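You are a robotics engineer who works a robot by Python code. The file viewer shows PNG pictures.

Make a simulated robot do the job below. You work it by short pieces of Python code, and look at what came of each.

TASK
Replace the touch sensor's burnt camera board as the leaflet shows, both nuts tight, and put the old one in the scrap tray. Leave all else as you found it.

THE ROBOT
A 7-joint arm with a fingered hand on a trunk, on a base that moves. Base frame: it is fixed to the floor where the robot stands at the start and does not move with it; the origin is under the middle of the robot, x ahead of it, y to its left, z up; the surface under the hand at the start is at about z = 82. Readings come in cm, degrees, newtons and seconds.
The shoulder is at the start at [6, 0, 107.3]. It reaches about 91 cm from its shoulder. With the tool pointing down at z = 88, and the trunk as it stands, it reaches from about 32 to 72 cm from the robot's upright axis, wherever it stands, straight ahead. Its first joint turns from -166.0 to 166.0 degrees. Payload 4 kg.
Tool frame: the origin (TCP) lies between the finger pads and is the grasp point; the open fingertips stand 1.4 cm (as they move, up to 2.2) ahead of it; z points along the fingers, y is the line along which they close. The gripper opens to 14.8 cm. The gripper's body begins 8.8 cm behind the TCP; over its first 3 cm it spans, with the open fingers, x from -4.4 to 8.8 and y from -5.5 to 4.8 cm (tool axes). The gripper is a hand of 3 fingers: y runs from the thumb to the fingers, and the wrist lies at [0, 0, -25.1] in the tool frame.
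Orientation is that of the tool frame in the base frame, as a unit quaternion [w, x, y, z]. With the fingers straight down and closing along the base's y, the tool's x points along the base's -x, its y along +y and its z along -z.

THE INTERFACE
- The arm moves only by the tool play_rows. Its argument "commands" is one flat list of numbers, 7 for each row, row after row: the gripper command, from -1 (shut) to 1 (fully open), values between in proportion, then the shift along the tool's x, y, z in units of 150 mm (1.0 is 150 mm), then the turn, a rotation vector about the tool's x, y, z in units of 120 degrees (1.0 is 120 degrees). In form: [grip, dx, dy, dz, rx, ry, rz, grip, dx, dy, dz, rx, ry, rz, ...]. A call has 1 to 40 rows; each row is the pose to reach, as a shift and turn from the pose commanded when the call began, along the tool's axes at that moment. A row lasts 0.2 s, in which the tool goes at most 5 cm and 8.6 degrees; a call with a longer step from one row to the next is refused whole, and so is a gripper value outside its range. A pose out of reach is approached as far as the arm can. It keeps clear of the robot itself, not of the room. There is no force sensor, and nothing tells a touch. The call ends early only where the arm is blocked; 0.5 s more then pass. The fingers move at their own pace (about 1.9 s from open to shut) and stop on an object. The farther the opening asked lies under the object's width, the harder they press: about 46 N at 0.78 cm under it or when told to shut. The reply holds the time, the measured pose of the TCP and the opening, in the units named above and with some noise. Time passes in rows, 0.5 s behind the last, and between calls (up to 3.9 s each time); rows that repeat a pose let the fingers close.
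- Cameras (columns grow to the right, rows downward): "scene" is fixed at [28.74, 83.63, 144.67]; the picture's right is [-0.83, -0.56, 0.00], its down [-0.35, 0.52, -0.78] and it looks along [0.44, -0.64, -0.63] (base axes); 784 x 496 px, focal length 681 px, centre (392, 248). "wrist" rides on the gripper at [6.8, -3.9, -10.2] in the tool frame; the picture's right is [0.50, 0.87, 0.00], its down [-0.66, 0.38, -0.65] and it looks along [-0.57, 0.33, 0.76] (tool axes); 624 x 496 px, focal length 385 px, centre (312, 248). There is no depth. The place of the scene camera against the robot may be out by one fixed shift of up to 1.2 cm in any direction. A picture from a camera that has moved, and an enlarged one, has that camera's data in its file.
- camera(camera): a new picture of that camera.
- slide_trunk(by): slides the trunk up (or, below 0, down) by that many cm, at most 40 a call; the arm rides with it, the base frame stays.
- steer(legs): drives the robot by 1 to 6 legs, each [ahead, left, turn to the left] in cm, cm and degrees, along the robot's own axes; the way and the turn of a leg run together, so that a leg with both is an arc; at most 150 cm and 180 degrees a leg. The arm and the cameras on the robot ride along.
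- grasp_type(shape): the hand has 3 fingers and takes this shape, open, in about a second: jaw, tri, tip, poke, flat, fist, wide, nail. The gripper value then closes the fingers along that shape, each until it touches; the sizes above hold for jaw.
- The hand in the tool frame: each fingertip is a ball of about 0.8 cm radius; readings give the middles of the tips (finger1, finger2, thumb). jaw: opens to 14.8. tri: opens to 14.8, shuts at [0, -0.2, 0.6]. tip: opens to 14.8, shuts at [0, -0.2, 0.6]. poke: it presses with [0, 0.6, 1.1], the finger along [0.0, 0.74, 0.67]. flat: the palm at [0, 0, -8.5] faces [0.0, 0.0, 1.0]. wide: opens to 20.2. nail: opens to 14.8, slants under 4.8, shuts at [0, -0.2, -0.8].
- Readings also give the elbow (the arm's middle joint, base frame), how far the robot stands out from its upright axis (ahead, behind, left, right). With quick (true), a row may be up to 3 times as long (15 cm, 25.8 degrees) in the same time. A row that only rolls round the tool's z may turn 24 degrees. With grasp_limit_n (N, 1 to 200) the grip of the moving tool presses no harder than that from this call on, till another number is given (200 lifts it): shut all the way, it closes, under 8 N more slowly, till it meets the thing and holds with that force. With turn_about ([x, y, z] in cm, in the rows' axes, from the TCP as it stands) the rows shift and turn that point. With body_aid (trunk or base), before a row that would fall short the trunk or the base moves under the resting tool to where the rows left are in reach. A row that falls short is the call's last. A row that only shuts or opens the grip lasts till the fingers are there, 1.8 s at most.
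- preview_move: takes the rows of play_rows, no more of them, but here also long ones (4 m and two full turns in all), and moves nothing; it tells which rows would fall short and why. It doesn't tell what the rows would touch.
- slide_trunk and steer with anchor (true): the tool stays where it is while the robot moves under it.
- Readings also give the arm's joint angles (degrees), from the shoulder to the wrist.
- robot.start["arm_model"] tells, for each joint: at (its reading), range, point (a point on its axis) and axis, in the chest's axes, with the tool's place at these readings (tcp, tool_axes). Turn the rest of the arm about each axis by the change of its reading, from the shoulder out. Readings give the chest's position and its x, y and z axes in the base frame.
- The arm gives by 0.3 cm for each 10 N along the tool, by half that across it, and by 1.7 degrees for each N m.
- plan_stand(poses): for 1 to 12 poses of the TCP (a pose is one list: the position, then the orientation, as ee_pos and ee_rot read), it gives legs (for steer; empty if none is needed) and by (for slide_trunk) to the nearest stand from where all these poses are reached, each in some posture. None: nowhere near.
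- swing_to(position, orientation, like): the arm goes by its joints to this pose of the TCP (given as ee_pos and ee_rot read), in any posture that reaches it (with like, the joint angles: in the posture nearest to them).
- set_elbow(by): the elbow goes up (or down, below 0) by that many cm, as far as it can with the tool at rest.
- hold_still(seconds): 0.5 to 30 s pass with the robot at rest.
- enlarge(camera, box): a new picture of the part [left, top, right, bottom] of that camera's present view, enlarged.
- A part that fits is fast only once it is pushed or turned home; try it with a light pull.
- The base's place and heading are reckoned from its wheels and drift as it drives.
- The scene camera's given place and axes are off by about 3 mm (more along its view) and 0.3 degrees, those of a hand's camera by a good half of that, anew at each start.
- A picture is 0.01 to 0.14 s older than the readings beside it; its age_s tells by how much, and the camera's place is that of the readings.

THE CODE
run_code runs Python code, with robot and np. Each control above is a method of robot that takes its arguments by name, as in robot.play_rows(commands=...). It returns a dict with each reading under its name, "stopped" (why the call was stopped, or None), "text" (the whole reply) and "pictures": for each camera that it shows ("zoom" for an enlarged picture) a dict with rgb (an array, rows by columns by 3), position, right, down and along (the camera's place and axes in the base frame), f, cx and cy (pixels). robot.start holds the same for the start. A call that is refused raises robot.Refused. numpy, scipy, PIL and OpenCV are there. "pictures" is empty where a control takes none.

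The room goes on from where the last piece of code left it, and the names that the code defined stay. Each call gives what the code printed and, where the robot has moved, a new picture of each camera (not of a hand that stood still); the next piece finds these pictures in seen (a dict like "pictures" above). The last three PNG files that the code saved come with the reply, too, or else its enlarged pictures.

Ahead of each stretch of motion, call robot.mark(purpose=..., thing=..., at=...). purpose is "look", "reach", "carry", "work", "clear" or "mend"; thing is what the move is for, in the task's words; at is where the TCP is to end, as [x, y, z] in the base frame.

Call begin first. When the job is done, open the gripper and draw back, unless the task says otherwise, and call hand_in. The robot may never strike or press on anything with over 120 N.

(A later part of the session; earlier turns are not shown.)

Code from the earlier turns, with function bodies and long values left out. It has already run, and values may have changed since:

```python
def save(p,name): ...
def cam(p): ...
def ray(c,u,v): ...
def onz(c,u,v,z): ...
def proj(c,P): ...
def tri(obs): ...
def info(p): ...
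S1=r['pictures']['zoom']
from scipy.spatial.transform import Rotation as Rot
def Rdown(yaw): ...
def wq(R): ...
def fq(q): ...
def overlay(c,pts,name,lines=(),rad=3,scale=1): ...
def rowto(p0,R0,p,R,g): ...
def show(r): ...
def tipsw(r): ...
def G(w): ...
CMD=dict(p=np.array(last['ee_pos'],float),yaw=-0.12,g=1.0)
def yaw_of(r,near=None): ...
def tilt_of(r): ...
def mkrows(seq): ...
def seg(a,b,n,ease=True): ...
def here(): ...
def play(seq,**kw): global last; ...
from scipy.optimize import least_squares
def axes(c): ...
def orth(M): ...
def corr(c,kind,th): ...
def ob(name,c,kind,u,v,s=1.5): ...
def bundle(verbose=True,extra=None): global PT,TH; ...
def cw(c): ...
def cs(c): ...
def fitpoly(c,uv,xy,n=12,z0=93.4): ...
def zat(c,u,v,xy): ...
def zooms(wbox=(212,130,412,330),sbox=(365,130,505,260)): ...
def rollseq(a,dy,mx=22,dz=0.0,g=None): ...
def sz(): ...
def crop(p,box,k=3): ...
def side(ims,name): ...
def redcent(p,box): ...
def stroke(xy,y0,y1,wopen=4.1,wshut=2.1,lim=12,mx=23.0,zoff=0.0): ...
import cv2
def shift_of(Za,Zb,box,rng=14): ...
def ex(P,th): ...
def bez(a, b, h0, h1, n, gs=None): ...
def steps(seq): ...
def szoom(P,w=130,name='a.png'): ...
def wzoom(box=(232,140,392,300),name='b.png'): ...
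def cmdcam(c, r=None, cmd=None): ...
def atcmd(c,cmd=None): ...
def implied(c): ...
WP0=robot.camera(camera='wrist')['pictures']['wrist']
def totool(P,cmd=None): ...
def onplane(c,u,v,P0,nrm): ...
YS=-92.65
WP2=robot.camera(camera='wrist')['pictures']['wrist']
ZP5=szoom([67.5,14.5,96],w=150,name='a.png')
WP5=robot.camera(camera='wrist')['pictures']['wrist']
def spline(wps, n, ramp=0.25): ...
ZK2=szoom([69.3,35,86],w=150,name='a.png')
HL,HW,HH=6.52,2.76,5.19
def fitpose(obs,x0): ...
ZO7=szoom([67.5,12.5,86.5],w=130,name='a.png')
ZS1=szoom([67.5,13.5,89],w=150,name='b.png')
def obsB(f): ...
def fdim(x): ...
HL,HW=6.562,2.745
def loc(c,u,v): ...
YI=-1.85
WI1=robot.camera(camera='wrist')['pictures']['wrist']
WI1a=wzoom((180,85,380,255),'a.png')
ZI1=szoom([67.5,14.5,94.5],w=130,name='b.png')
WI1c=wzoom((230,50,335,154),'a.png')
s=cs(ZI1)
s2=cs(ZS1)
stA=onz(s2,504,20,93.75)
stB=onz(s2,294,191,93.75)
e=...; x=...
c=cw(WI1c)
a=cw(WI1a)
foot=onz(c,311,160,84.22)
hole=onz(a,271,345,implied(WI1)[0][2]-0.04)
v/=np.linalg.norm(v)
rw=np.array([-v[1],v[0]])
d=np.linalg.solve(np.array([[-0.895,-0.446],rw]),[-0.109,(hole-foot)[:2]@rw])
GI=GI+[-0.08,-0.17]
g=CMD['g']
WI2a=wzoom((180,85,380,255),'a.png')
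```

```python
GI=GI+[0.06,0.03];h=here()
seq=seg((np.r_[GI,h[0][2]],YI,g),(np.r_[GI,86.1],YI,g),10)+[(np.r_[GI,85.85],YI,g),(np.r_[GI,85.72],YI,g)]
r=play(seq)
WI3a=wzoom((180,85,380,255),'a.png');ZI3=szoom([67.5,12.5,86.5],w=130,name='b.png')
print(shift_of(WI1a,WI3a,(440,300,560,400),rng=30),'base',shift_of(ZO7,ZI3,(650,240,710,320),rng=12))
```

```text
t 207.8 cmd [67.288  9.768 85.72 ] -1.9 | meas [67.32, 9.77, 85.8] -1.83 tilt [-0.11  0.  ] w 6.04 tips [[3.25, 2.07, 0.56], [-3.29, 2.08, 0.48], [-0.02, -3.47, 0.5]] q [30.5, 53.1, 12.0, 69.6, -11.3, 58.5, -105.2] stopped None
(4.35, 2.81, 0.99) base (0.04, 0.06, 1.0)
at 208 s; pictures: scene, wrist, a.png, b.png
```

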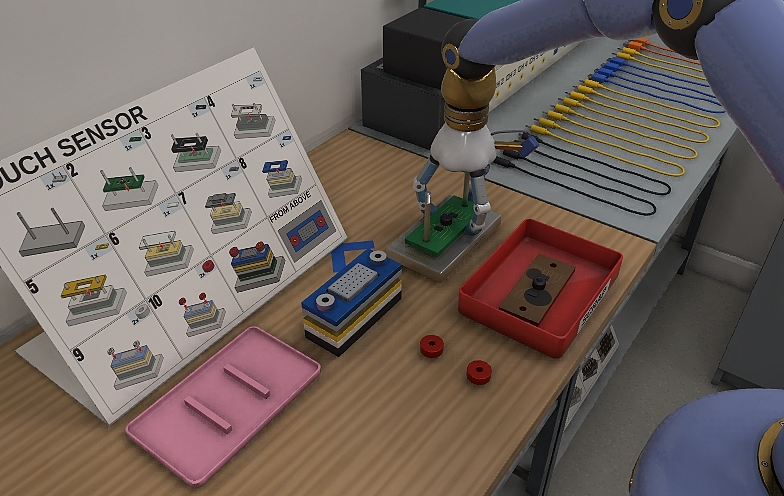

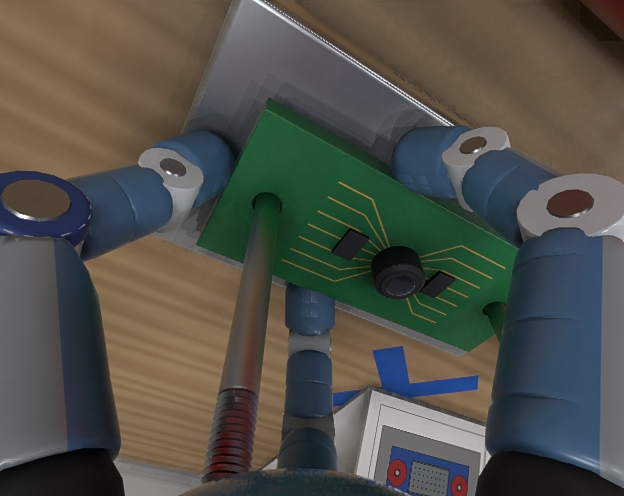

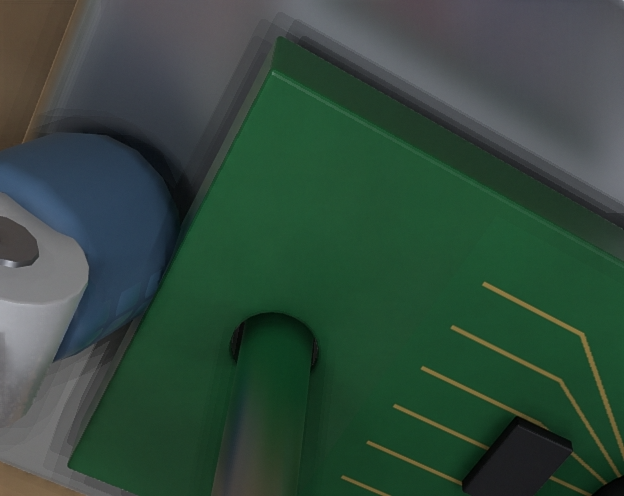

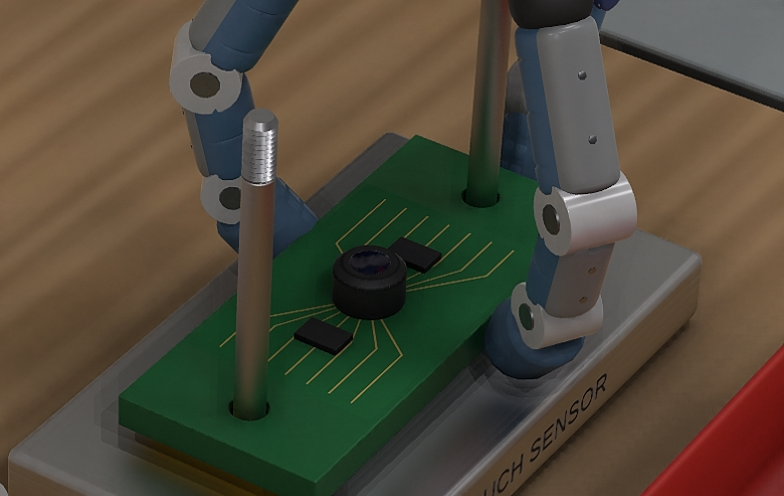

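```python
robot.mark(purpose='clear',thing='new camera board',at=[GI[0],GI[1],89])
h=here()
r=play([(h[0],YI,G(6.5)),(h[0],YI,G(7.2)),(h[0]+[0,0,0.3],YI,G(8.3)),(h[0]+[0,0,1.5],YI,G(9.0)),(h[0]+[0,0,3.3],YI,G(9.6))])
ZI4=szoom([67.5,12.5,86.5],w=130,name='b.png')
print('board vs old board seated',fitpose([(cs(ZO7),'+-',417,160,1),(cs(ZO7),'++',120,415,1),(cs(ZO7),'h+',251,430,1),(cs(ZO7),'h-',482,222,1)],[67.5,13.5,85.1,0,0,-2.5]))
ZK3=szoom([69.3,34,85.5],w=130,name='a.png')
```

```text
t 209.9 cmd [67.288  9.768 89.02 ] -1.9 | meas [67.28, 9.89, 89.1] -1.83 tilt [-0.11  0.  ] w 9.54 tips [[4.87, 2.84, 0.57], [-4.96, 2.83, 0.61], [-0.03, -5.63, 0.55]] q [30.8, 50.2, 12.5, 68.9, -10.9, 62.1, -105.6] stopped None
board vs old board seated (array([67.032, 14.254, 85.588,  0.696, -0.571, -2.001]), np.float64(0.37))
at 210 s; pictures: scene, wrist, b.png, a.png
```

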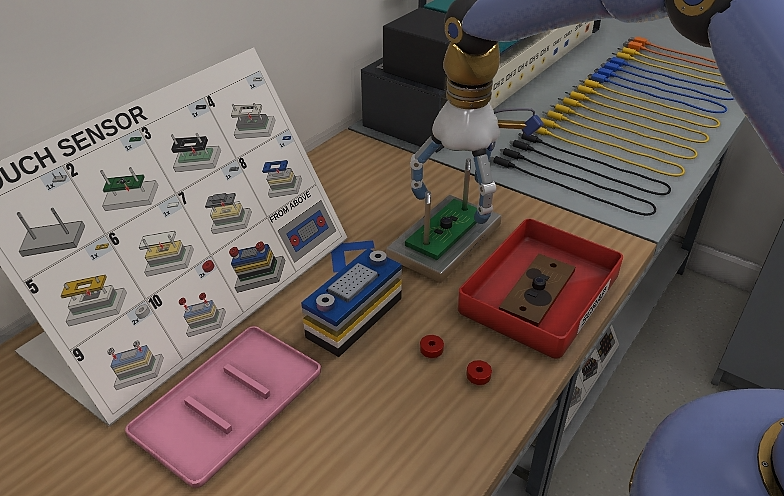

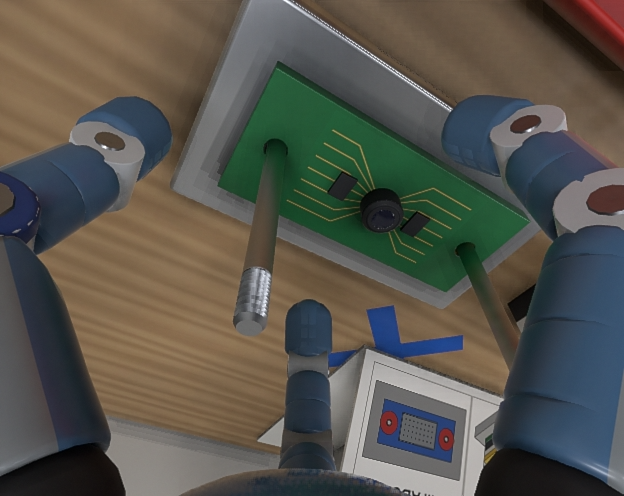

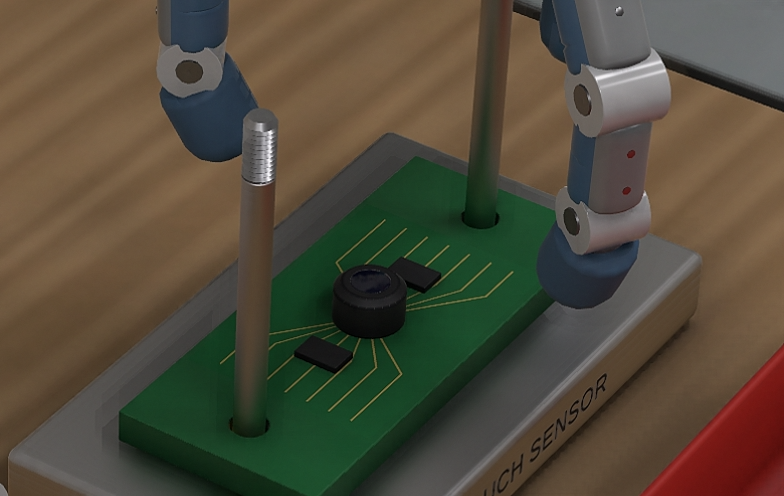

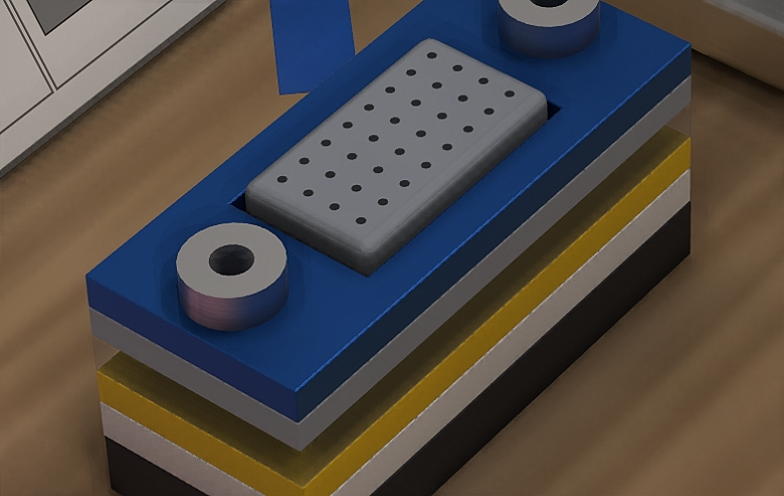

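```python
robot.mark(purpose='reach',thing='layers above the camera board',at=[70.55,34.2,83.5])
h=here();g=G(10.5)
seq=spline([h,(h[0]+[0,0,5],YI,g),((67.5,10.5,97.5),YI-6,g),((68.8,21,97.5),-45,g),((70.4,33,96),-88,g),((70.55,34.2,91.5),YS,g)],20,0.3)
steps(seq);print([(p.round(1).tolist(),round(y)) for p,y,_ in seq])
r=play(seq+[seq[-1]])
WK3=robot.camera(camera='wrist')['pictures']['wrist'];print(implied(WK3))
```

```text
rows 20 max step 1.87 max turn 6.8
[([67.3, 9.8, 89.6], -2), ([67.3, 9.8, 90.7], -2), ([67.3, 9.9, 92.4], -3), ([67.4, 10.2, 94.2], -4), ([67.5, 11.0, 95.9], -8), ([67.7, 12.6, 96.8], -15), ([68.0, 14.4, 97.2], -21), ([68.2, 16.2, 97.3], -28), ([68.4, 18.1, 97.4], -35), ([68.7, 20.0, 97.3], -41), ([68.9, 21.8, 97.2], -48), ([69.2, 23.7, 97.0], -55), ([69.4, 25.5, 96.8], -61), ([69.6, 27.3, 96.5], -68), ([69.9, 29.1, 96.0], -74), ([70.1, 30.9, 95.3], -80), ([70.3, 32.4, 94.3], -86), ([70.5, 33.5, 93.0], -90), ([70.5, 34.0, 92.0], -92), ([70.6, 34.2, 91.5], -93)]
t 214.4 cmd [70.55 34.2  91.5 ] -92.7 | meas [70.58, 34.17, 91.44] -92.43 tilt [-0.   -0.16] w 10.26 tips [[5.25, 3.0, 0.61], [-5.14, 3.0, 0.6], [-0.07, -5.99, 0.61]] q [-3.3, 44.8, -3.6, 73.5, 2.8, 61.7, 2.0] stopped None
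(array([70.598, 34.517, 91.388]), -92.6, array([ 0.023, -0.136]))
at 214 s; pictures: scene, wrist
```

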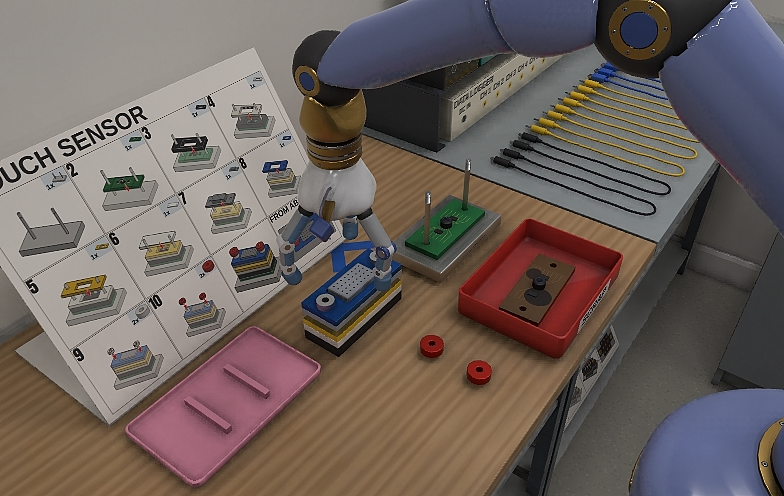

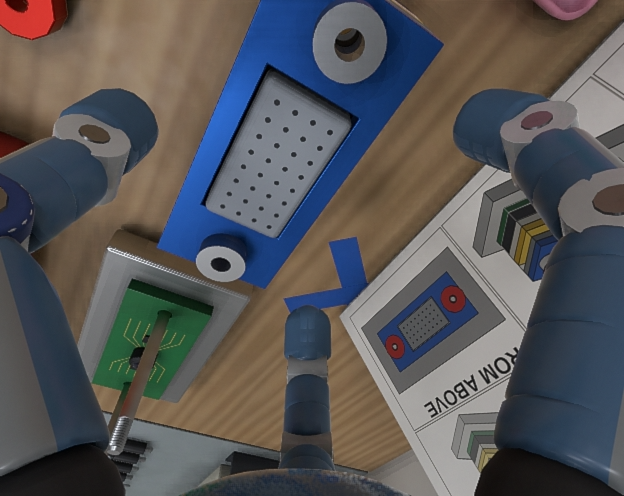

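```python
WK3a=wzoom((300,0,450,104),'a.png');WK3b=wzoom((150,200,290,304),'b.png');WK3c=wzoom((100,250,240,360),'c.png')
```

```text
at 214 s; pictures: a.png, b.png, c.png
```

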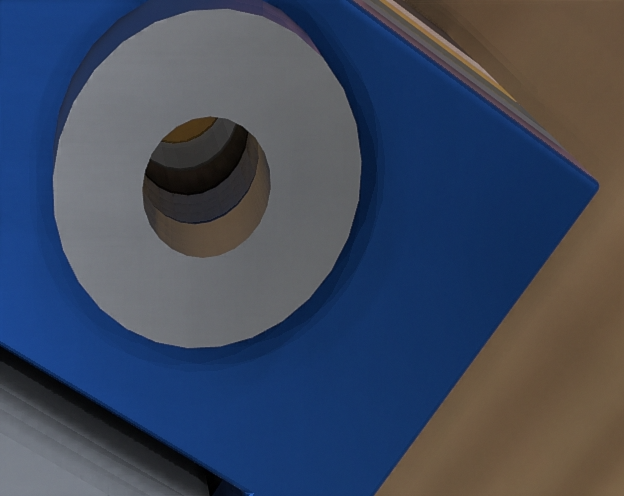

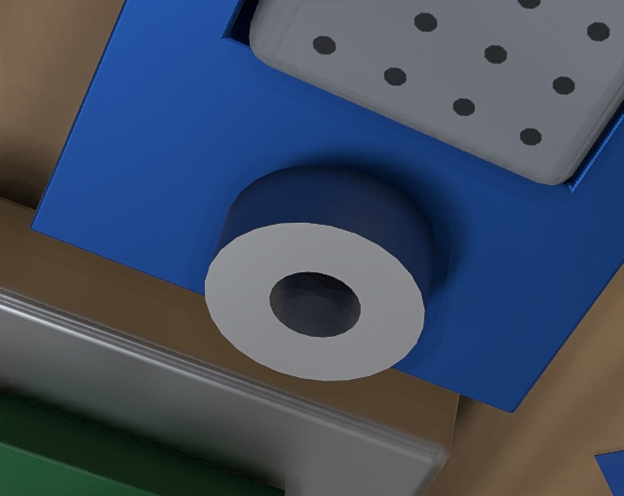

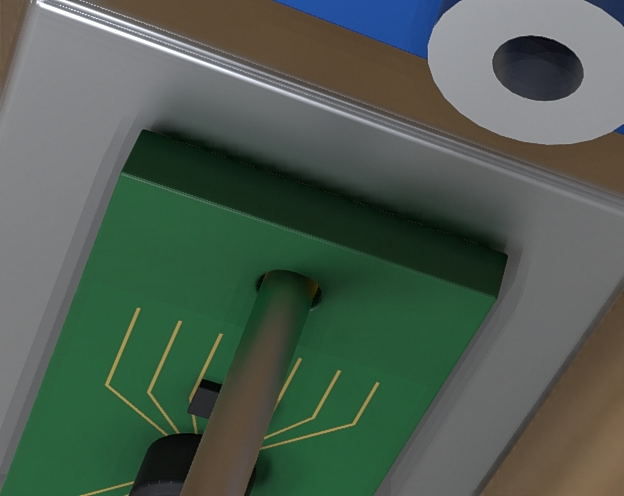

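```python
zb=82.0+(91.19-85.10)
for nm,f in (('cmd',lambda c:cw(atcmd(c))),('read',cw)):
    a,b=f(WK3a),f(WK3b)
    P={'++':onz(a,599,186,zb),'--':onz(b,32,228,zb),'+-':onz(b,514,412,zb)}
    cen=(P['++']+P['--'])/2;u=(P['++']-P['+-']);L=np.linalg.norm(u);u/=L
    print(nm,'centre',cen,'len',L,'wid',np.linalg.norm(P['+-']-P['--']),'angle',np.degrees(np.arctan2(u[0],u[1])))
    print(' spacers off',onz(a,207,185,zb+0.87)-(cen+HH*u),onz(b,315,303,zb+0.87)-(cen-HH*u))
print('spacer bore',np.linalg.norm(onz(a,143,190,zb+.87)-onz(a,270,183,zb+.87)),'outer',np.linalg.norm(onz(a,53,185,zb+.87)-onz(a,361,172,zb+.87)))
```

```text
cmd centre [69.219 33.832 88.09 ] len 13.133602065051114 wid 5.559774525757585 angle 2.9964910719676077
 spacers off [0.004 0.003 0.87 ] [-0.001 -0.059  0.87 ]
read centre [69.248 34.194 88.09 ] len 13.042620613818903 wid 5.5206370602784425 angle 2.8979000622992808
 spacers off [ 0.006 -0.028  0.87 ] [ 0.    -0.012  0.87 ]
spacer bore 0.9041496041810833 outer 2.186752487675717
at 214 s; pictures: none, as the robot has not moved
```

```python
YK=-93.0;GK=np.array([70.55,33.85])
robot.mark(purpose='reach',thing='layers above the camera board',at=[GK[0],GK[1],83.55])
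h=here();b=(np.r_[GK,83.58],YK,G(10.5))
r=play(seg(h,b,8)+[(b[0],YK,G(9.0)),(b[0],YK,G(5.2)),(b[0],YK,G(5.2))],grasp_limit_n=20)
WK4=robot.camera(camera='wrist')['pictures']['wrist'];ZK4=szoom([69.3,35,86],w=150,name='a.png')
for n,b in dict(blue=(310,345,370,395),yellow=(315,435,375,478),black=(166,420,210,466),spacer=(232,246,328,314)).items(): print(n,shift_of(ZK2,ZK4,b,rng=14))
```

```text
t 218.6 cmd [70.55 33.85 83.58] -93.0 | meas [70.54, 33.89, 83.49] -92.43 tilt [-0.09 -0.24] w 6.41 tips [[2.53, 1.94, 0.38], [-2.42, 2.01, 0.41], [0.0, -4.59, 0.62]] q [-2.7, 51.6, -3.3, 75.9, 3.0, 52.7, 1.4] stopped None
blue (-3.52, -0.87, 0.92)
yellow (-3.4, -1.39, 0.93)
black (-2.02, -1.04, 0.96)
spacer (-2.94, -1.28, 0.98)
at 219 s; pictures: scene, wrist, a.png
```

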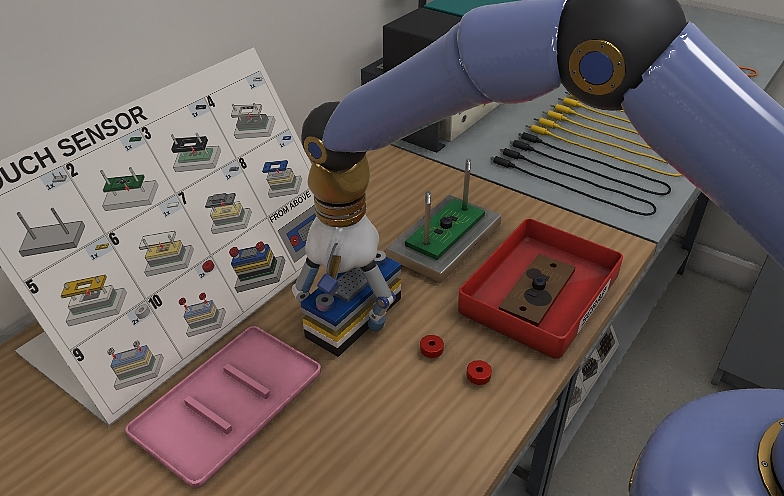

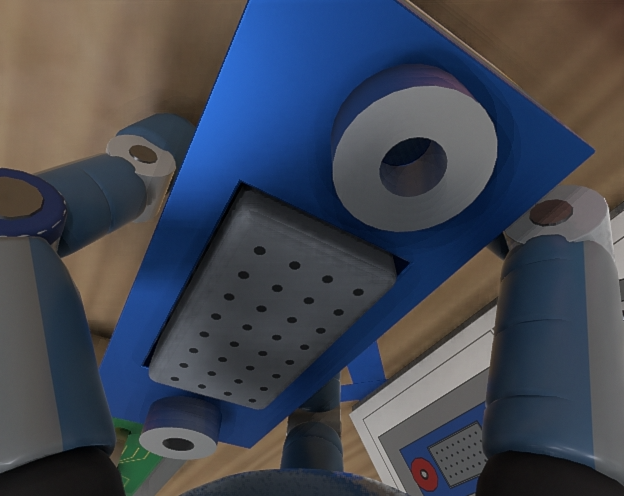

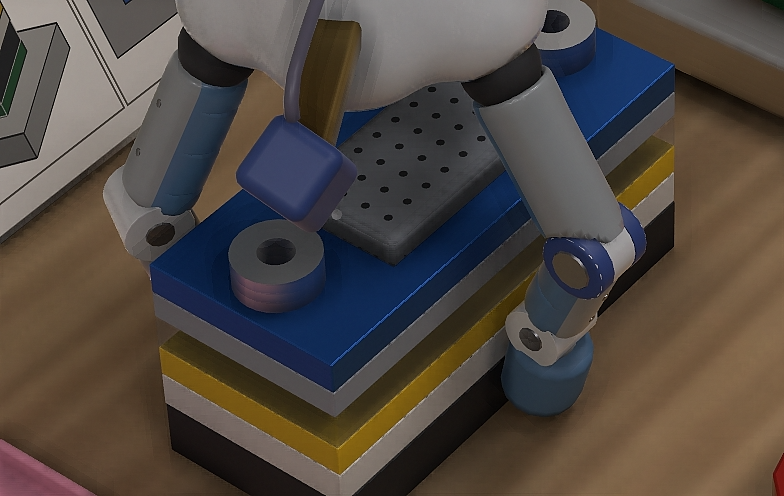

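```python
robot.mark(purpose='carry',thing='layers above the camera board',at=[68.8,13.2,86.5])
h=here()
r=play([(h[0]+[0,0,z],YK,h[2]) for z in (0.2,0.55,1.1,1.8,2.5,3.0)])
WK5=robot.camera(camera='wrist')['pictures']['wrist']
WK5a=wzoom((320,50,610,260),'a.png');WK5b=wzoom((95,350,285,470),'b.png');ZK5=szoom([69.3,34.5,87.8],w=150,name='c.png')
```

```text
t 220.3 cmd [70.55 33.85 86.58] -93.0 | meas [70.47, 33.93, 86.53] -92.51 tilt [ 0.24 -0.09] w 6.61 tips [[2.52, 1.65, 0.35], [-2.49, 1.72, 0.43], [0.02, -4.74, 0.56]] q [-2.7, 48.5, -3.3, 76.1, 2.9, 55.3, 1.5] stopped None
at 220 s; pictures: scene, wrist, a.png, b.png, c.png
```

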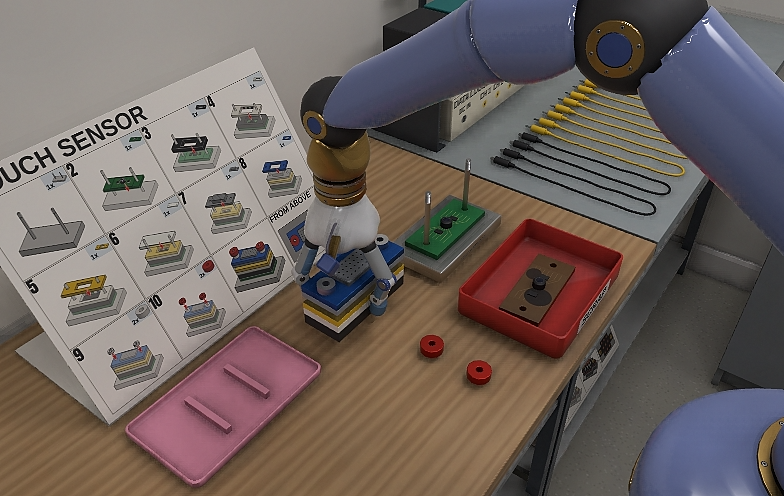

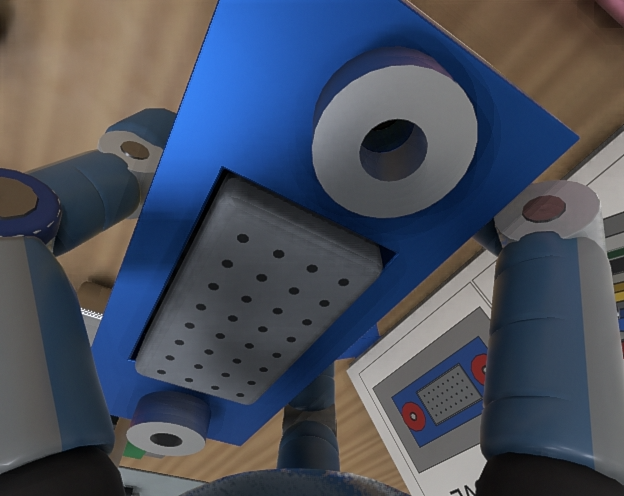

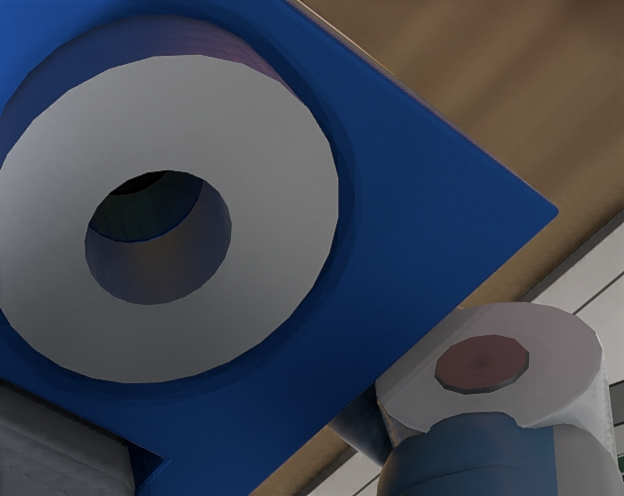

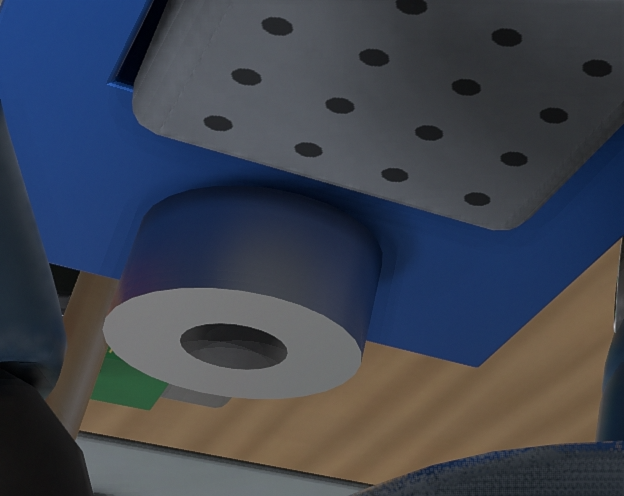

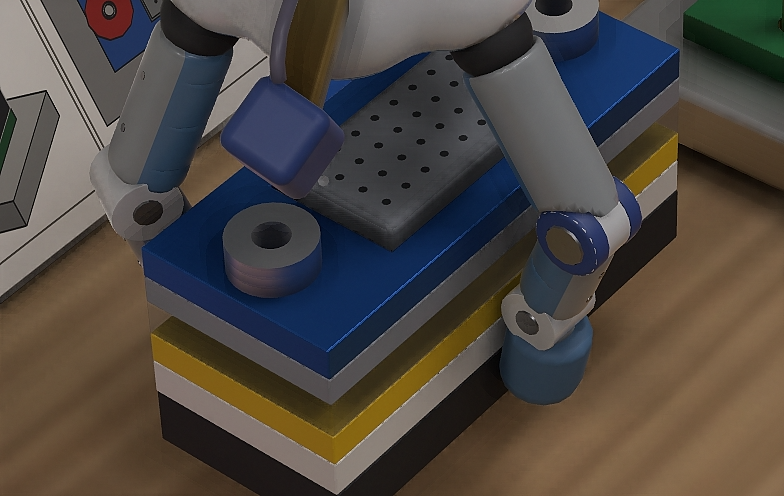

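```python
from scipy import ndimage as ndi
DOTS=np.array([(x,y,0.53) for y in np.linspace(-2.44,2.44,7) for x in np.linspace(-1.045,1.045,4)])
CH=dict(p=np.zeros(3),yaw=-90.0)   # hand frame, base-aligned at yaw -90
def packpose(W,manual,show=None):
    c=cw(atcmd(W,CH));g_=np.asarray(W['rgb']).astype(float).mean(2)
    obs=[(c,n,u,v,1.0) for n,u,v in manual]
    x,e=fitpose(obs,[-1.3,0,4.7,0,0,0])
    bg=ndi.median_filter(g_,21);dk=np.clip(1-g_/np.maximum(bg,1),0,1)
    lab,n=ndi.label(dk>0.28);cs_=[]
    for i,sl in enumerate(ndi.find_objects(lab)):
        m=(lab[sl]==i+1)
        if 8<m.sum()<160 and m.mean()>0.55:
            y,x_=ndi.center_of_mass(dk[sl]*m);cs_.append((x_+sl[1].start+0.5,y+sl[0].start+0.5))
    cs_=np.array(cs_)
    for it in range(3):
        uv=proj(c,x[:3]+Rot.from_rotvec(x[3:],degrees=True).apply(DOTS));o2=[]
        for P,q in zip(DOTS,uv):
            d=np.linalg.norm(cs_-q,axis=1);j=d.argmin()
            if d[j]<6:o2.append((c,tuple(P),cs_[j,0],cs_[j,1],1.0))
        x,e=fitpose(obs+o2,x)
    return x,e,len(o2)
sB,sA=(0,HH,0.87),(0,-HH,0.87)
PP={}
PP['on studs']=packpose(WP2,[('++',589,155),('+-',249,451),(sB,408,164),(sA,178,445)][:2]+[((-1.04,2.44,.53),255,257),((1.04,2.44,.53),355,297),((-1.04,-2.44,.53),173,384),((1.04,-2.44,.53),251,405)])
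PP['left studs']=packpose(WP5,[('++',580,151),('+-',243,450),(sB,395,160),(sA,170,444),((-1.04,2.44,.53),244,252),((1.04,2.44,.53),345,294)])
PP['table']=packpose(WK4,[('++',595,151),('+-',249,448),(sB,414,159),(sA,178,442),((-1.04,2.44,.53),260,250),((1.04,2.44,.53),358,292)])
PP['now']=packpose(WK5,[('++',579,138),('+-',241,445),(sB,394,142),(sA,166,438),((-1.04,2.44,.53),243,238),((1.04,2.44,.53),344,282)])
def bottoms(x):
    R=Rot.from_rotvec(x[3:],degrees=True);return x[:3]+R.apply([0,-HH,-6.09]),x[:3]+R.apply([0,HH,-6.09])
for k,v in PP.items(): print(k,v,bottoms(v[0]))
```

```text
on studs (array([-1.272, -0.115,  4.654, -0.268,  0.437, -0.29 ]), np.float64(3.06), 16) (array([-1.345, -5.333, -1.411]), array([-1.293,  5.047, -1.46 ]))
left studs (array([-1.498, -0.116,  4.639, -0.27 , -0.218, -0.415]), np.float64(3.72), 16) (array([-1.513, -5.334, -1.426]), array([-1.437,  5.045, -1.475]))
table (array([-1.268,  0.006,  4.58 , -0.238, -0.132, -0.636]), np.float64(4.09), 16) (array([-1.312, -5.209, -1.488]), array([-1.196,  5.17 , -1.531]))
now (array([-1.614,  0.028,  4.509, -0.612, -0.572, -0.738]), np.float64(4.34), 16) (array([-1.621, -5.227, -1.525]), array([-1.487,  5.152, -1.636]))
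at 220 s; pictures: none, as the robot has not moved
```

```python
YP=-92.25;GP2=np.array([68.81,13.32]);h=here();g=h[2]
seq=spline([h,(h[0]+[0,0,6],YK,g),((70.4,32.5,97.5),YK,g),((69.5,22,97.8),YP,g),((GP2[0],GP2[1]+0.4,97.6),YP,g),((GP2[0],GP2[1],96.5),YP,g)],22,0.2)
seq+=[(np.r_[GP2,96.2],YP,g),(np.r_[GP2,96.0],YP,g),(np.r_[GP2,96.0],YP,g)]
steps(seq);print([p.round(1).tolist() for p,_,_ in seq])
r=play(seq)
WQ1=robot.camera(camera='wrist')['pictures']['wrist'];print(implied(WQ1),implied(WP5))
ZQ1=szoom([67.5,14.5,96],w=150,name='a.png');ZQ1b=szoom([67.5,14.5,95],w=130,name='b.png')
```

```text
rows 25 max step 1.6 max turn 0.1
[[70.5, 33.8, 86.9], [70.5, 33.8, 87.5], [70.5, 33.8, 88.5], [70.5, 33.8, 89.8], [70.5, 33.6, 91.4], [70.5, 33.3, 93.0], [70.4, 32.8, 94.5], [70.4, 31.8, 95.8], [70.2, 30.5, 96.6], [70.1, 29.0, 97.1], [70.0, 27.4, 97.4], [69.8, 25.8, 97.6], [69.7, 24.2, 97.7], [69.6, 22.6, 97.7], [69.4, 21.0, 97.7], [69.3, 19.4, 97.7], [69.2, 17.8, 97.6], [69.0, 16.2, 97.5], [68.9, 15.0, 97.3], [68.9, 14.1, 97.1], [68.8, 13.5, 96.8], [68.8, 13.3, 96.5], [68.8, 13.3, 96.2], [68.8, 13.3, 96.0], [68.8, 13.3, 96.0]]
t 225.6 cmd [68.81 13.32 96.  ] -92.2 | meas [68.9, 13.52, 95.9] -91.94 tilt [ 0.24 -0.09] w 6.6 tips [[2.52, 1.67, 0.52], [-2.49, 1.72, 0.43], [-0.05, -4.87, 0.57]] q [17.4, 45.3, -4.6, 64.4, 3.5, 70.2, -19.8] stopped None
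(array([69.042, 13.506, 95.968]), -92.05, array([0.131, 0.001])) (array([68.854, 13.499, 96.271]), -92.59, array([-0.004, -0.014]))
at 226 s; pictures: scene, wrist, a.png, b.png
```

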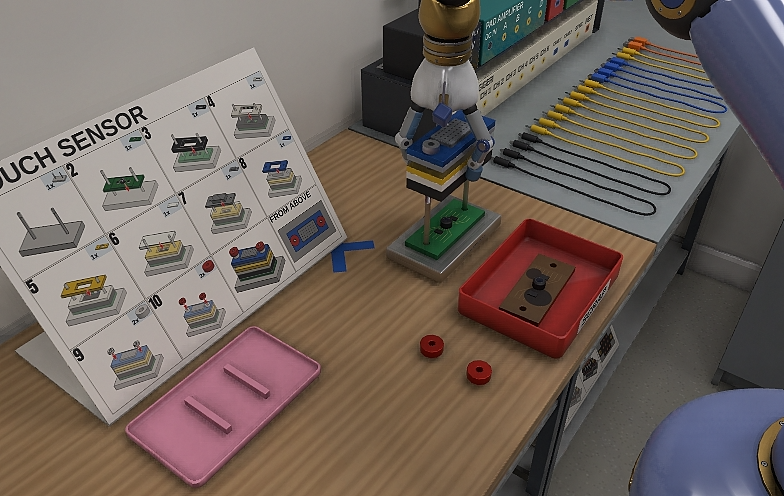

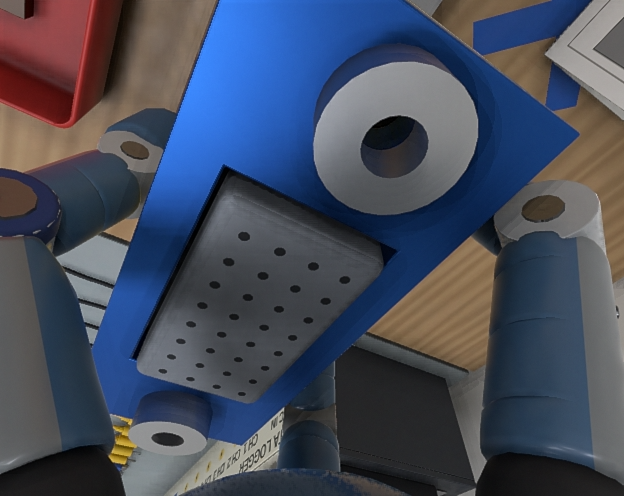

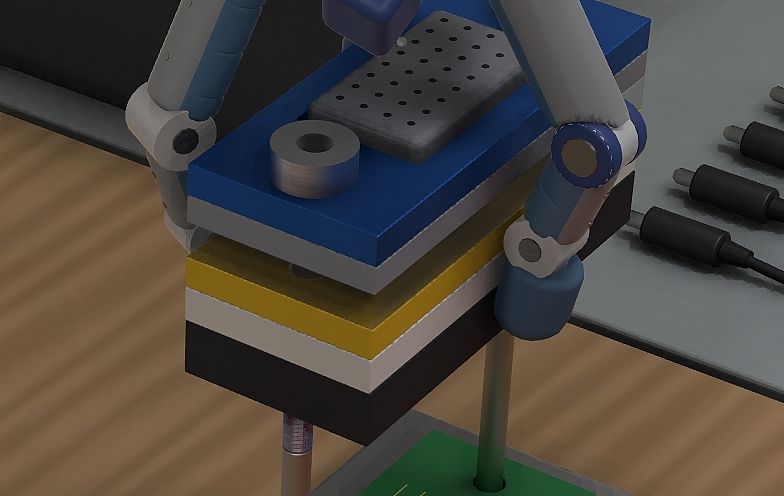

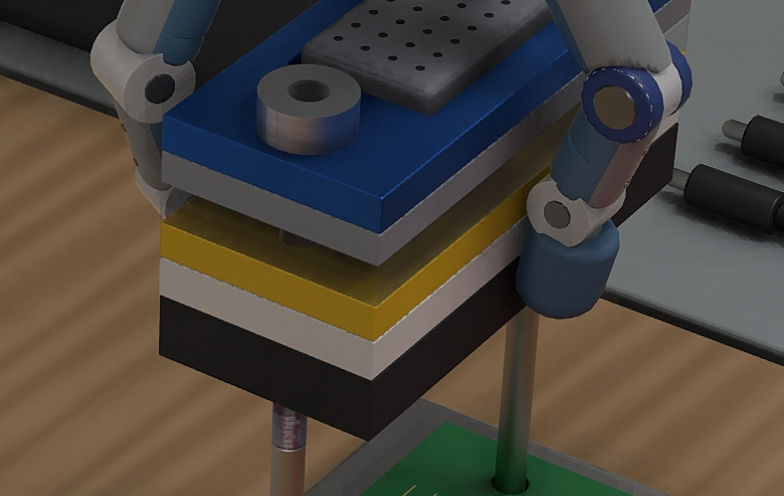

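```python
def holes_from_corners(s,pp,mp,mm,z):
    a,b,c=onz(s,*pp,z),onz(s,*mp,z),onz(s,*mm,z+0.05)
    u=(b-c);u[2]=0;u/=np.linalg.norm(u);n=np.array([u[1],-u[0],0])
    B=(a+b)/2-u*(HL-HH);A=c+n*HW+u*(HL-HH);return A,B,np.degrees(np.arctan2(u[0],u[1])),np.linalg.norm(a-b),np.linalg.norm(b-c)
def rep(n,res):
    A,B=res[:2];o=[]
    for P,st_ in((A,stA),(B,stB)):
        v=(st_-s['position'])[:2];v/=np.linalg.norm(v);rt=np.array([v[1],-v[0]]);o.append(((P-st_)[:2].round(2).tolist(),'across',round((P-st_)[:2]@rt,2)))
    print(n,o,np.round(res[2:],2))
s=cs(ZQ1b);rep('now',holes_from_corners(s,(160,354),(370,440),(672,181),94.40))
s=cs(ZP5);rep('exit',holes_from_corners(s,(190,347),(373,421),(638,199),94.88))
s=cs(S1);rep('start',holes_from_corners(s,(149,218),(348,305),(633,37),85.10))
print(packpose(WQ1,[('++',580,133),('+-',242,444),(sB,396,138),(sA,167,437),((-1.04,2.44,.53),244,236),((1.04,2.44,.53),345,280)]))
# relative hand pose from background features
ga=cv2.cvtColor(np.asarray(WP5['rgb']).astype('uint8'),cv2.COLOR_RGB2GRAY);gb=cv2.cvtColor(np.asarray(WQ1['rgb']).astype('uint8'),cv2.COLOR_RGB2GRAY)
bg=[((475,23),82),((476,52),82),((549,107),82),((577,102),82),((546,53),82.3),((79,125),85.8),((472,370),82.3),((458,367),82)]
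p=np.float32([b[0] for b in bg]).reshape(-1,1,2);q,ok,err=cv2.calcOpticalFlowPyrLK(ga,gb,p,None,winSize=(17,17),maxLevel=2)
c5=cw(atcmd(WP5,dict(p=np.array([68.72,13.45,96.32]),yaw=-92.59)))
PW=np.array([onz(c5,u+.5,v+.5,z) for (u,v),z in bg]);print(np.c_[p[:,0],q[:,0]-p[:,0],err])
def f(x):
    c=cw(atcmd(WQ1,dict(p=x[:3],yaw=x[3])));Rr=Rot.from_rotvec([x[4],x[5],0],degrees=True)
    c['position']=x[:3]+Rr.apply(c['position']-x[:3])
    for k in('right','down','along'):c[k]=Rr.apply(c[k])
    return np.r_[(proj(c,PW)-(q[:,0]+.5)).ravel()/0.4,(x[4])/0.1,(x[5]+0.15)/0.1,(x[2]-95.93)/0.08,(x[3]+92.0)/0.15]
s_=least_squares(f,[68.9,13.4,95.9,-92,0,0],loss='soft_l1');print(s_.x,s_.fun.round(1))
```

```text
now [([-0.36, 0.39], 'across', np.float64(0.15)), ([-0.35, 0.29], 'across', np.float64(0.15))] [ 2.35  5.55 12.99]
exit [([-0.34, -0.06], 'across', np.float64(0.33)), ([-0.25, -0.09], 'across', np.float64(0.26))] [ 2.75  5.58 13.03]
start [([-0.07, 0.14], 'across', np.float64(-0.0)), ([-0.04, 0.05], 'across', np.float64(0.01))] [ 2.4   5.56 12.93]
(array([-1.61 ,  0.075,  4.497, -0.7  , -0.189, -0.56 ]), np.float64(4.55), 16)
[[475.     23.     -0.636   1.836   1.614]
 [476.     52.      3.129  -5.401  20.72 ]
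 [549.    107.    -21.852  38.43   31.947]
 [577.    102.     -0.635   3.545   1.789]
 [546.     53.     -0.095   2.923   3.709]
 [ 79.    125.     -9.117   0.038   2.121]
 [472.    370.     -4.13    2.539   2.948]
 [458.    367.     -3.348   2.913   3.046]]
[ 68.875  13.471  95.883 -92.01   -0.031  -0.221] [  0.3  -0.2  -9.8  18.9  52.4 -87.6  -0.2   0.1  -0.3  -0.1   0.3  -0.3   0.6   0.9  -1.3  -0.2  -0.3  -0.7  -0.6  -0.1]
at 226 s; pictures: none, as the robot has not moved
```

```python
def gray(W): return cv2.cvtColor(np.asarray(W['rgb']).astype('uint8'),cv2.COLOR_RGB2GRAY)
def camat(W,x):
    c=cw(atcmd(W,dict(p=np.array(x[:3],float),yaw=x[3])));Rr=Rot.from_rotvec([x[4],x[5],0],degrees=True)
    c['position']=np.array(x[:3])+Rr.apply(c['position']-np.array(x[:3]))
    for k in('right','down','along'):c[k]=Rr.apply(c[k])
    return c
X0=[68.70,13.42,96.32,-92.11,0,0]
c0=camat(WP0,X0)
bg0=[((472,24),82),((473,57),82),((575,101),82),((543,55),82.3),((77,127),85.8),((470,371),82.3),((456,368),82),((431,13),84.0),((560,30),84.5),((78,100),85.8)]
bg0=[b for b in bg0 if b[0] not in((77,127),(78,100),(575,101),(431,13))]
def relpose(W,prior):
    ga,gb=gray(WP0).astype(np.float32),gray(W).astype(np.float32);P=[];Q=[]
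    for (u,v),z in bg0:
        t=ga[v-8:v+9,u-8:u+9];m=cv2.matchTemplate(gb[v-20:v+21,u-20:u+21],t,cv2.TM_CCOEFF_NORMED);_,mx,_,(x,y)=cv2.minMaxLoc(m)
        sub=lambda a,i:i+0.5*(a[i-1]-a[i+1])/(a[i-1]-2*a[i]+a[i+1]) if 0<i<len(a)-1 else i
        d=np.array([sub(m[y],x)-12,sub(m[:,x],y)-12]);print((u,v),d,round(mx,2))
        if mx>0.9:P.append(onz(c0,u+.5,v+.5,z));Q.append(np.array([u+.5,v+.5])+d)
    f=lambda x:np.r_[(proj(camat(W,x),np.array(P))-np.array(Q)).ravel()/0.3,(x[2:]-prior[2:])/[0.08,0.15,0.08,0.08]]
    s_=least_squares(f,prior,loss='soft_l1');print(s_.x,s_.fun.round(1));return s_.x
X1=relpose(WQ1,np.array([68.85,13.4,95.92,-92.0,0,-0.17]))
def packworld(xp,X):
    Rw=Rot.from_rotvec([X[4],X[5],0],degrees=True)*Rot.from_euler('z',X[3]+90,degrees=True)
    return np.array(X[:3])+Rw.apply(xp[:3]),(Rw*Rot.from_rotvec(xp[3:],degrees=True)).as_rotvec(degrees=True)
c=cw(atcmd(WP0,CH))
xr,e=fitpose([(c,'--',170,219,1),(c,'+-',270,260,1),(c,'++',437,22,1),(c,(-1.045,2.44,.53),284.5,76,1),(c,(1.045,2.44,.53),335,102,1),(c,(-1.045,-2.44,.53),232,177,1),(c,(1.045,-2.44,.53),275,197,1)],[-1.3,0,-5,0,0,0]);print(e,'ref',packworld(xr,X0))
print('studs',onz(c0,224,257,93.75),onz(c0,354,35,93.75))
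xq=packpose(WQ1,[('++',580,133),('+-',242,444),(sB,396,138),(sA,167,437),((-1.04,2.44,.53),244,236),((1.04,2.44,.53),345,280)])[0]
print('now',packworld(xq,X1))
```

```text
(472, 24) [ 1.251 -0.932] 0.99
(473, 57) [  2.174 -12.   ] 0.43
(543, 55) [ 2.833 -0.614] 0.96
(470, 371) [-0.356  1.316] 0.93
(456, 368) [-1.19   1.061] 0.97
(560, 30) [ 3.077 -0.939] 0.99
[ 68.777  13.337  95.96  -91.956  -0.057  -0.215] [ 0.7 -0.9 -2.   0.3 -0.5 -0.1  2.1  0.8  0.1  0.1  0.5  0.3 -0.7 -0.6]
2.14 ref (array([67.354, 13.432, 91.162]), array([-0.097,  0.608, -2.712]))
studs [67.138  8.264 93.75 ] [67.583 18.499 93.75 ]
now (array([ 67.154,  13.472, 100.45 ]), array([-0.756, -0.394, -2.517]))
at 226 s; pictures: none, as the robot has not moved
```

```python
GP2=GP2+[0.19,-0.05];g=CMD['g']
r=play([(np.r_[GP2,z],YP,g) for z in (95.85,95.65)])
WQ2=robot.camera(camera='wrist')['pictures']['wrist']
ZQ2b=szoom([67.5,14.5,95],w=130,name='b.png')
for n,b in dict(blackL=(150,325,200,365),blackC=(345,365,400,450),blackR=(640,150,685,200),spacer=(255,62,362,155)).items(): print(n,shift_of(ZQ1b,ZQ2b,b,rng=24))
X2=relpose(WQ2,X1+[0.19,-0.05,-0.35,0,0,0]);print(packworld(xq,X2))
```

```text
t 226.9 cmd [69.   13.27 95.65] -92.2 | meas [69.07, 13.39, 95.55] -91.94 tilt [ 0.24 -0.09] w 6.6 tips [[2.52, 1.67, 0.52], [-2.49, 1.72, 0.43], [-0.05, -4.87, 0.57]] q [17.5, 45.6, -4.6, 64.5, 3.5, 69.8, -19.8] stopped None
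blackL (-1.57, 11.67, 0.98)
blackC (-2.52, 12.09, 0.98)
blackR (-2.67, 11.25, 0.77)
spacer (-2.22, 13.24, 0.99)
(472, 24) [ 3.271 -0.937] 0.99
(473, 57) [  4.108 -12.   ] 0.46
(543, 55) [ 5.77  -0.058] 0.97
(470, 371) [1.154 3.946] 0.94
(456, 368) [0.79  4.052] 0.98
(560, 30) [4.042 2.033] 0.99
[ 68.818  13.325  95.606 -92.07   -0.055  -0.182] [-0.1  0.7 -2.3  0.9 -0.5  0.1  0.2 -0.4  8.3 -8.2 -0.  -0.8  0.   0.4]
(array([ 67.198,  13.462, 100.098]), array([-0.754, -0.359, -2.631]))
at 227 s; pictures: scene, wrist, b.png
```

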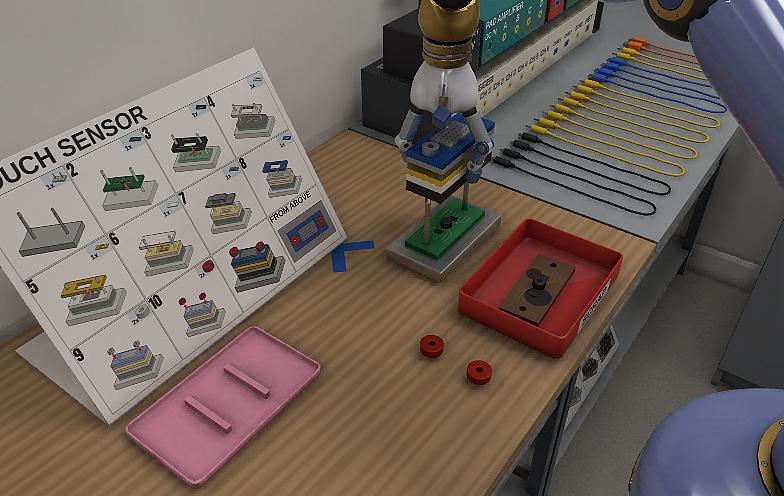

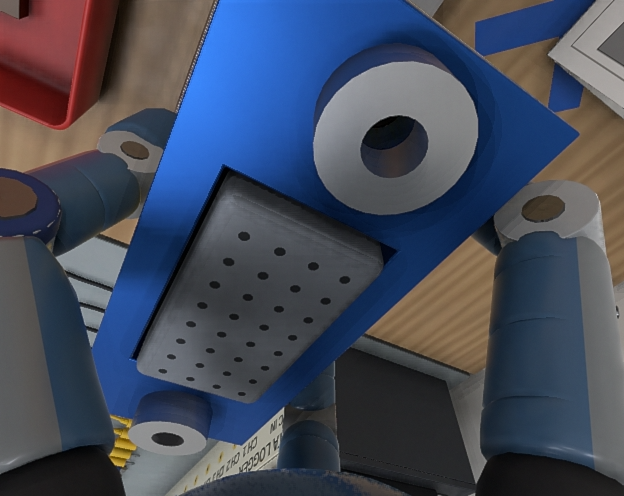

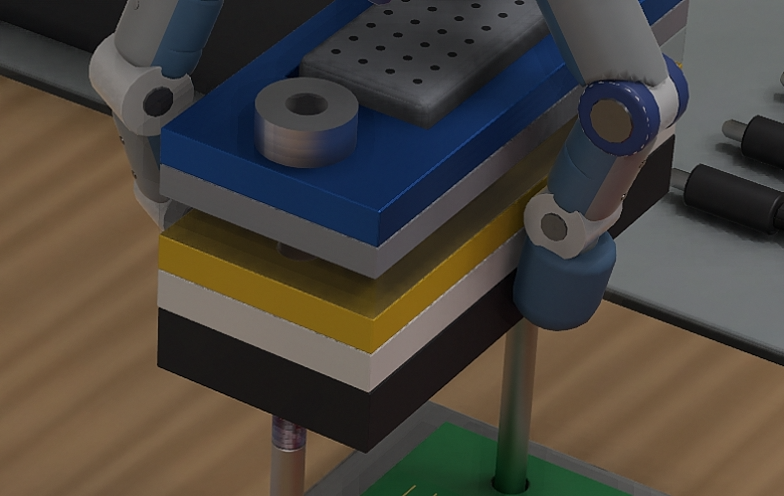

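```python
GP2=GP2+[0.11,0.0]
r=play([(np.r_[GP2,z],YP,g) for z in (95.6,95.45,95.3,95.1,94.9,94.65,94.4,94.1)])
WQ3=robot.camera(camera='wrist')['pictures']['wrist']
ZQ3b=szoom([67.5,14.5,95],w=130,name='b.png')
print('in hand',shift_of(WQ1,WQ3,(230,222,360,320)),shift_of(WQ1,WQ3,(350,105,440,190)),shift_of(WQ1,WQ3,(135,415,205,460)))
```

```text
t 229.1 cmd [69.11 13.27 94.1 ] -92.2 | meas [69.1, 13.42, 94.02] -91.94 tilt [ 0.16 -0.  ] w 6.6 tips [[2.58, 1.68, 0.5], [-2.49, 1.72, 0.43], [-0.05, -4.87, 0.57]] q [17.5, 46.7, -4.5, 65.2, 3.6, 68.0, -19.8] stopped None
in hand (-0.19, -0.7, 0.99) (-0.45, -1.29, 0.99) (0.43, -0.27, 0.97)
at 229 s; pictures: scene, wrist, b.png
```

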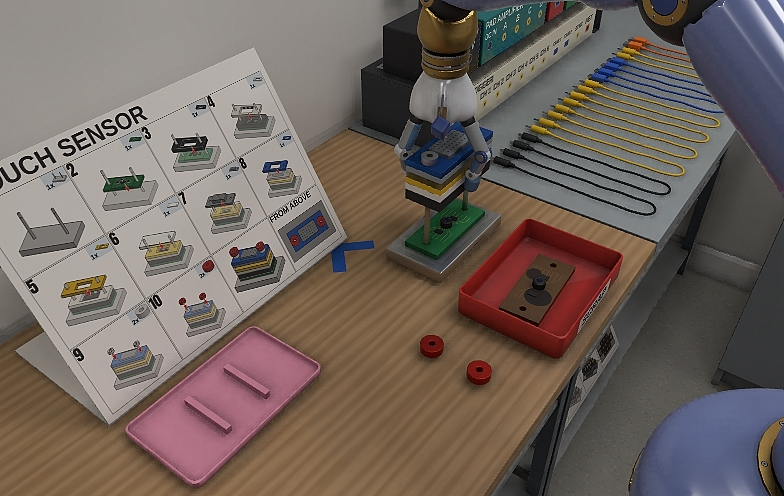

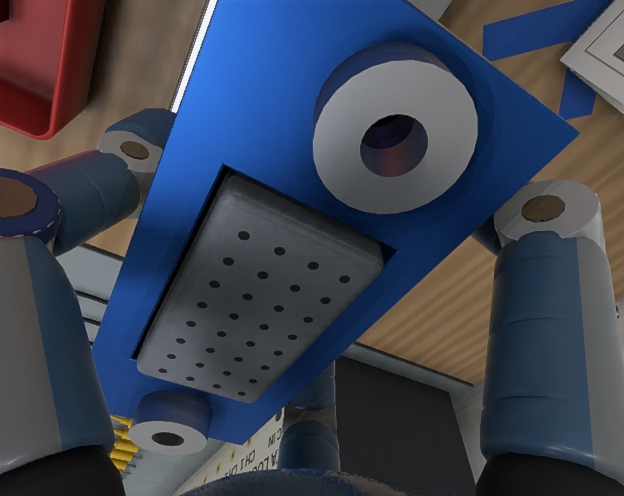

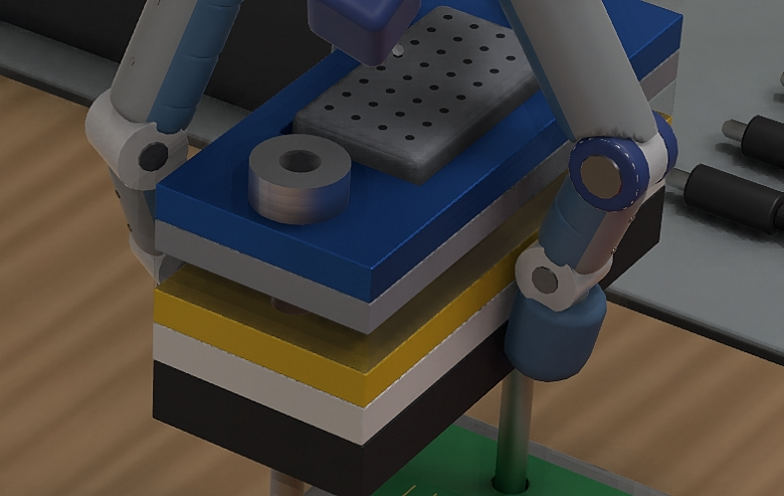

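```python
r=play([(np.r_[GP2,z],YP,g) for z in np.linspace(93.75,89.5,12)])
WQ4=robot.camera(camera='wrist')['pictures']['wrist']
ZQ4b=szoom([67.5,14.5,91],w=130,name='b.png')
print('in hand',shift_of(WQ1,WQ4,(230,222,360,320)),shift_of(WQ1,WQ4,(350,105,440,190)),shift_of(WQ1,WQ4,(135,415,205,460)))
```

```text
t 231.7 cmd [69.11 13.27 89.5 ] -92.2 | meas [69.07, 13.36, 89.38] -91.94 tilt [0.08 0.08] w 6.61 tips [[2.58, 1.68, 0.5], [-2.49, 1.72, 0.43], [-0.05, -4.87, 0.57]] q [16.4, 50.1, -6.3, 67.5, 5.5, 62.7, -20.9] stopped None
in hand (-1.22, -1.19, 0.99) (-2.11, 0.14, 0.98) (-1.27, -0.55, 0.9)
at 232 s; pictures: scene, wrist, b.png
```

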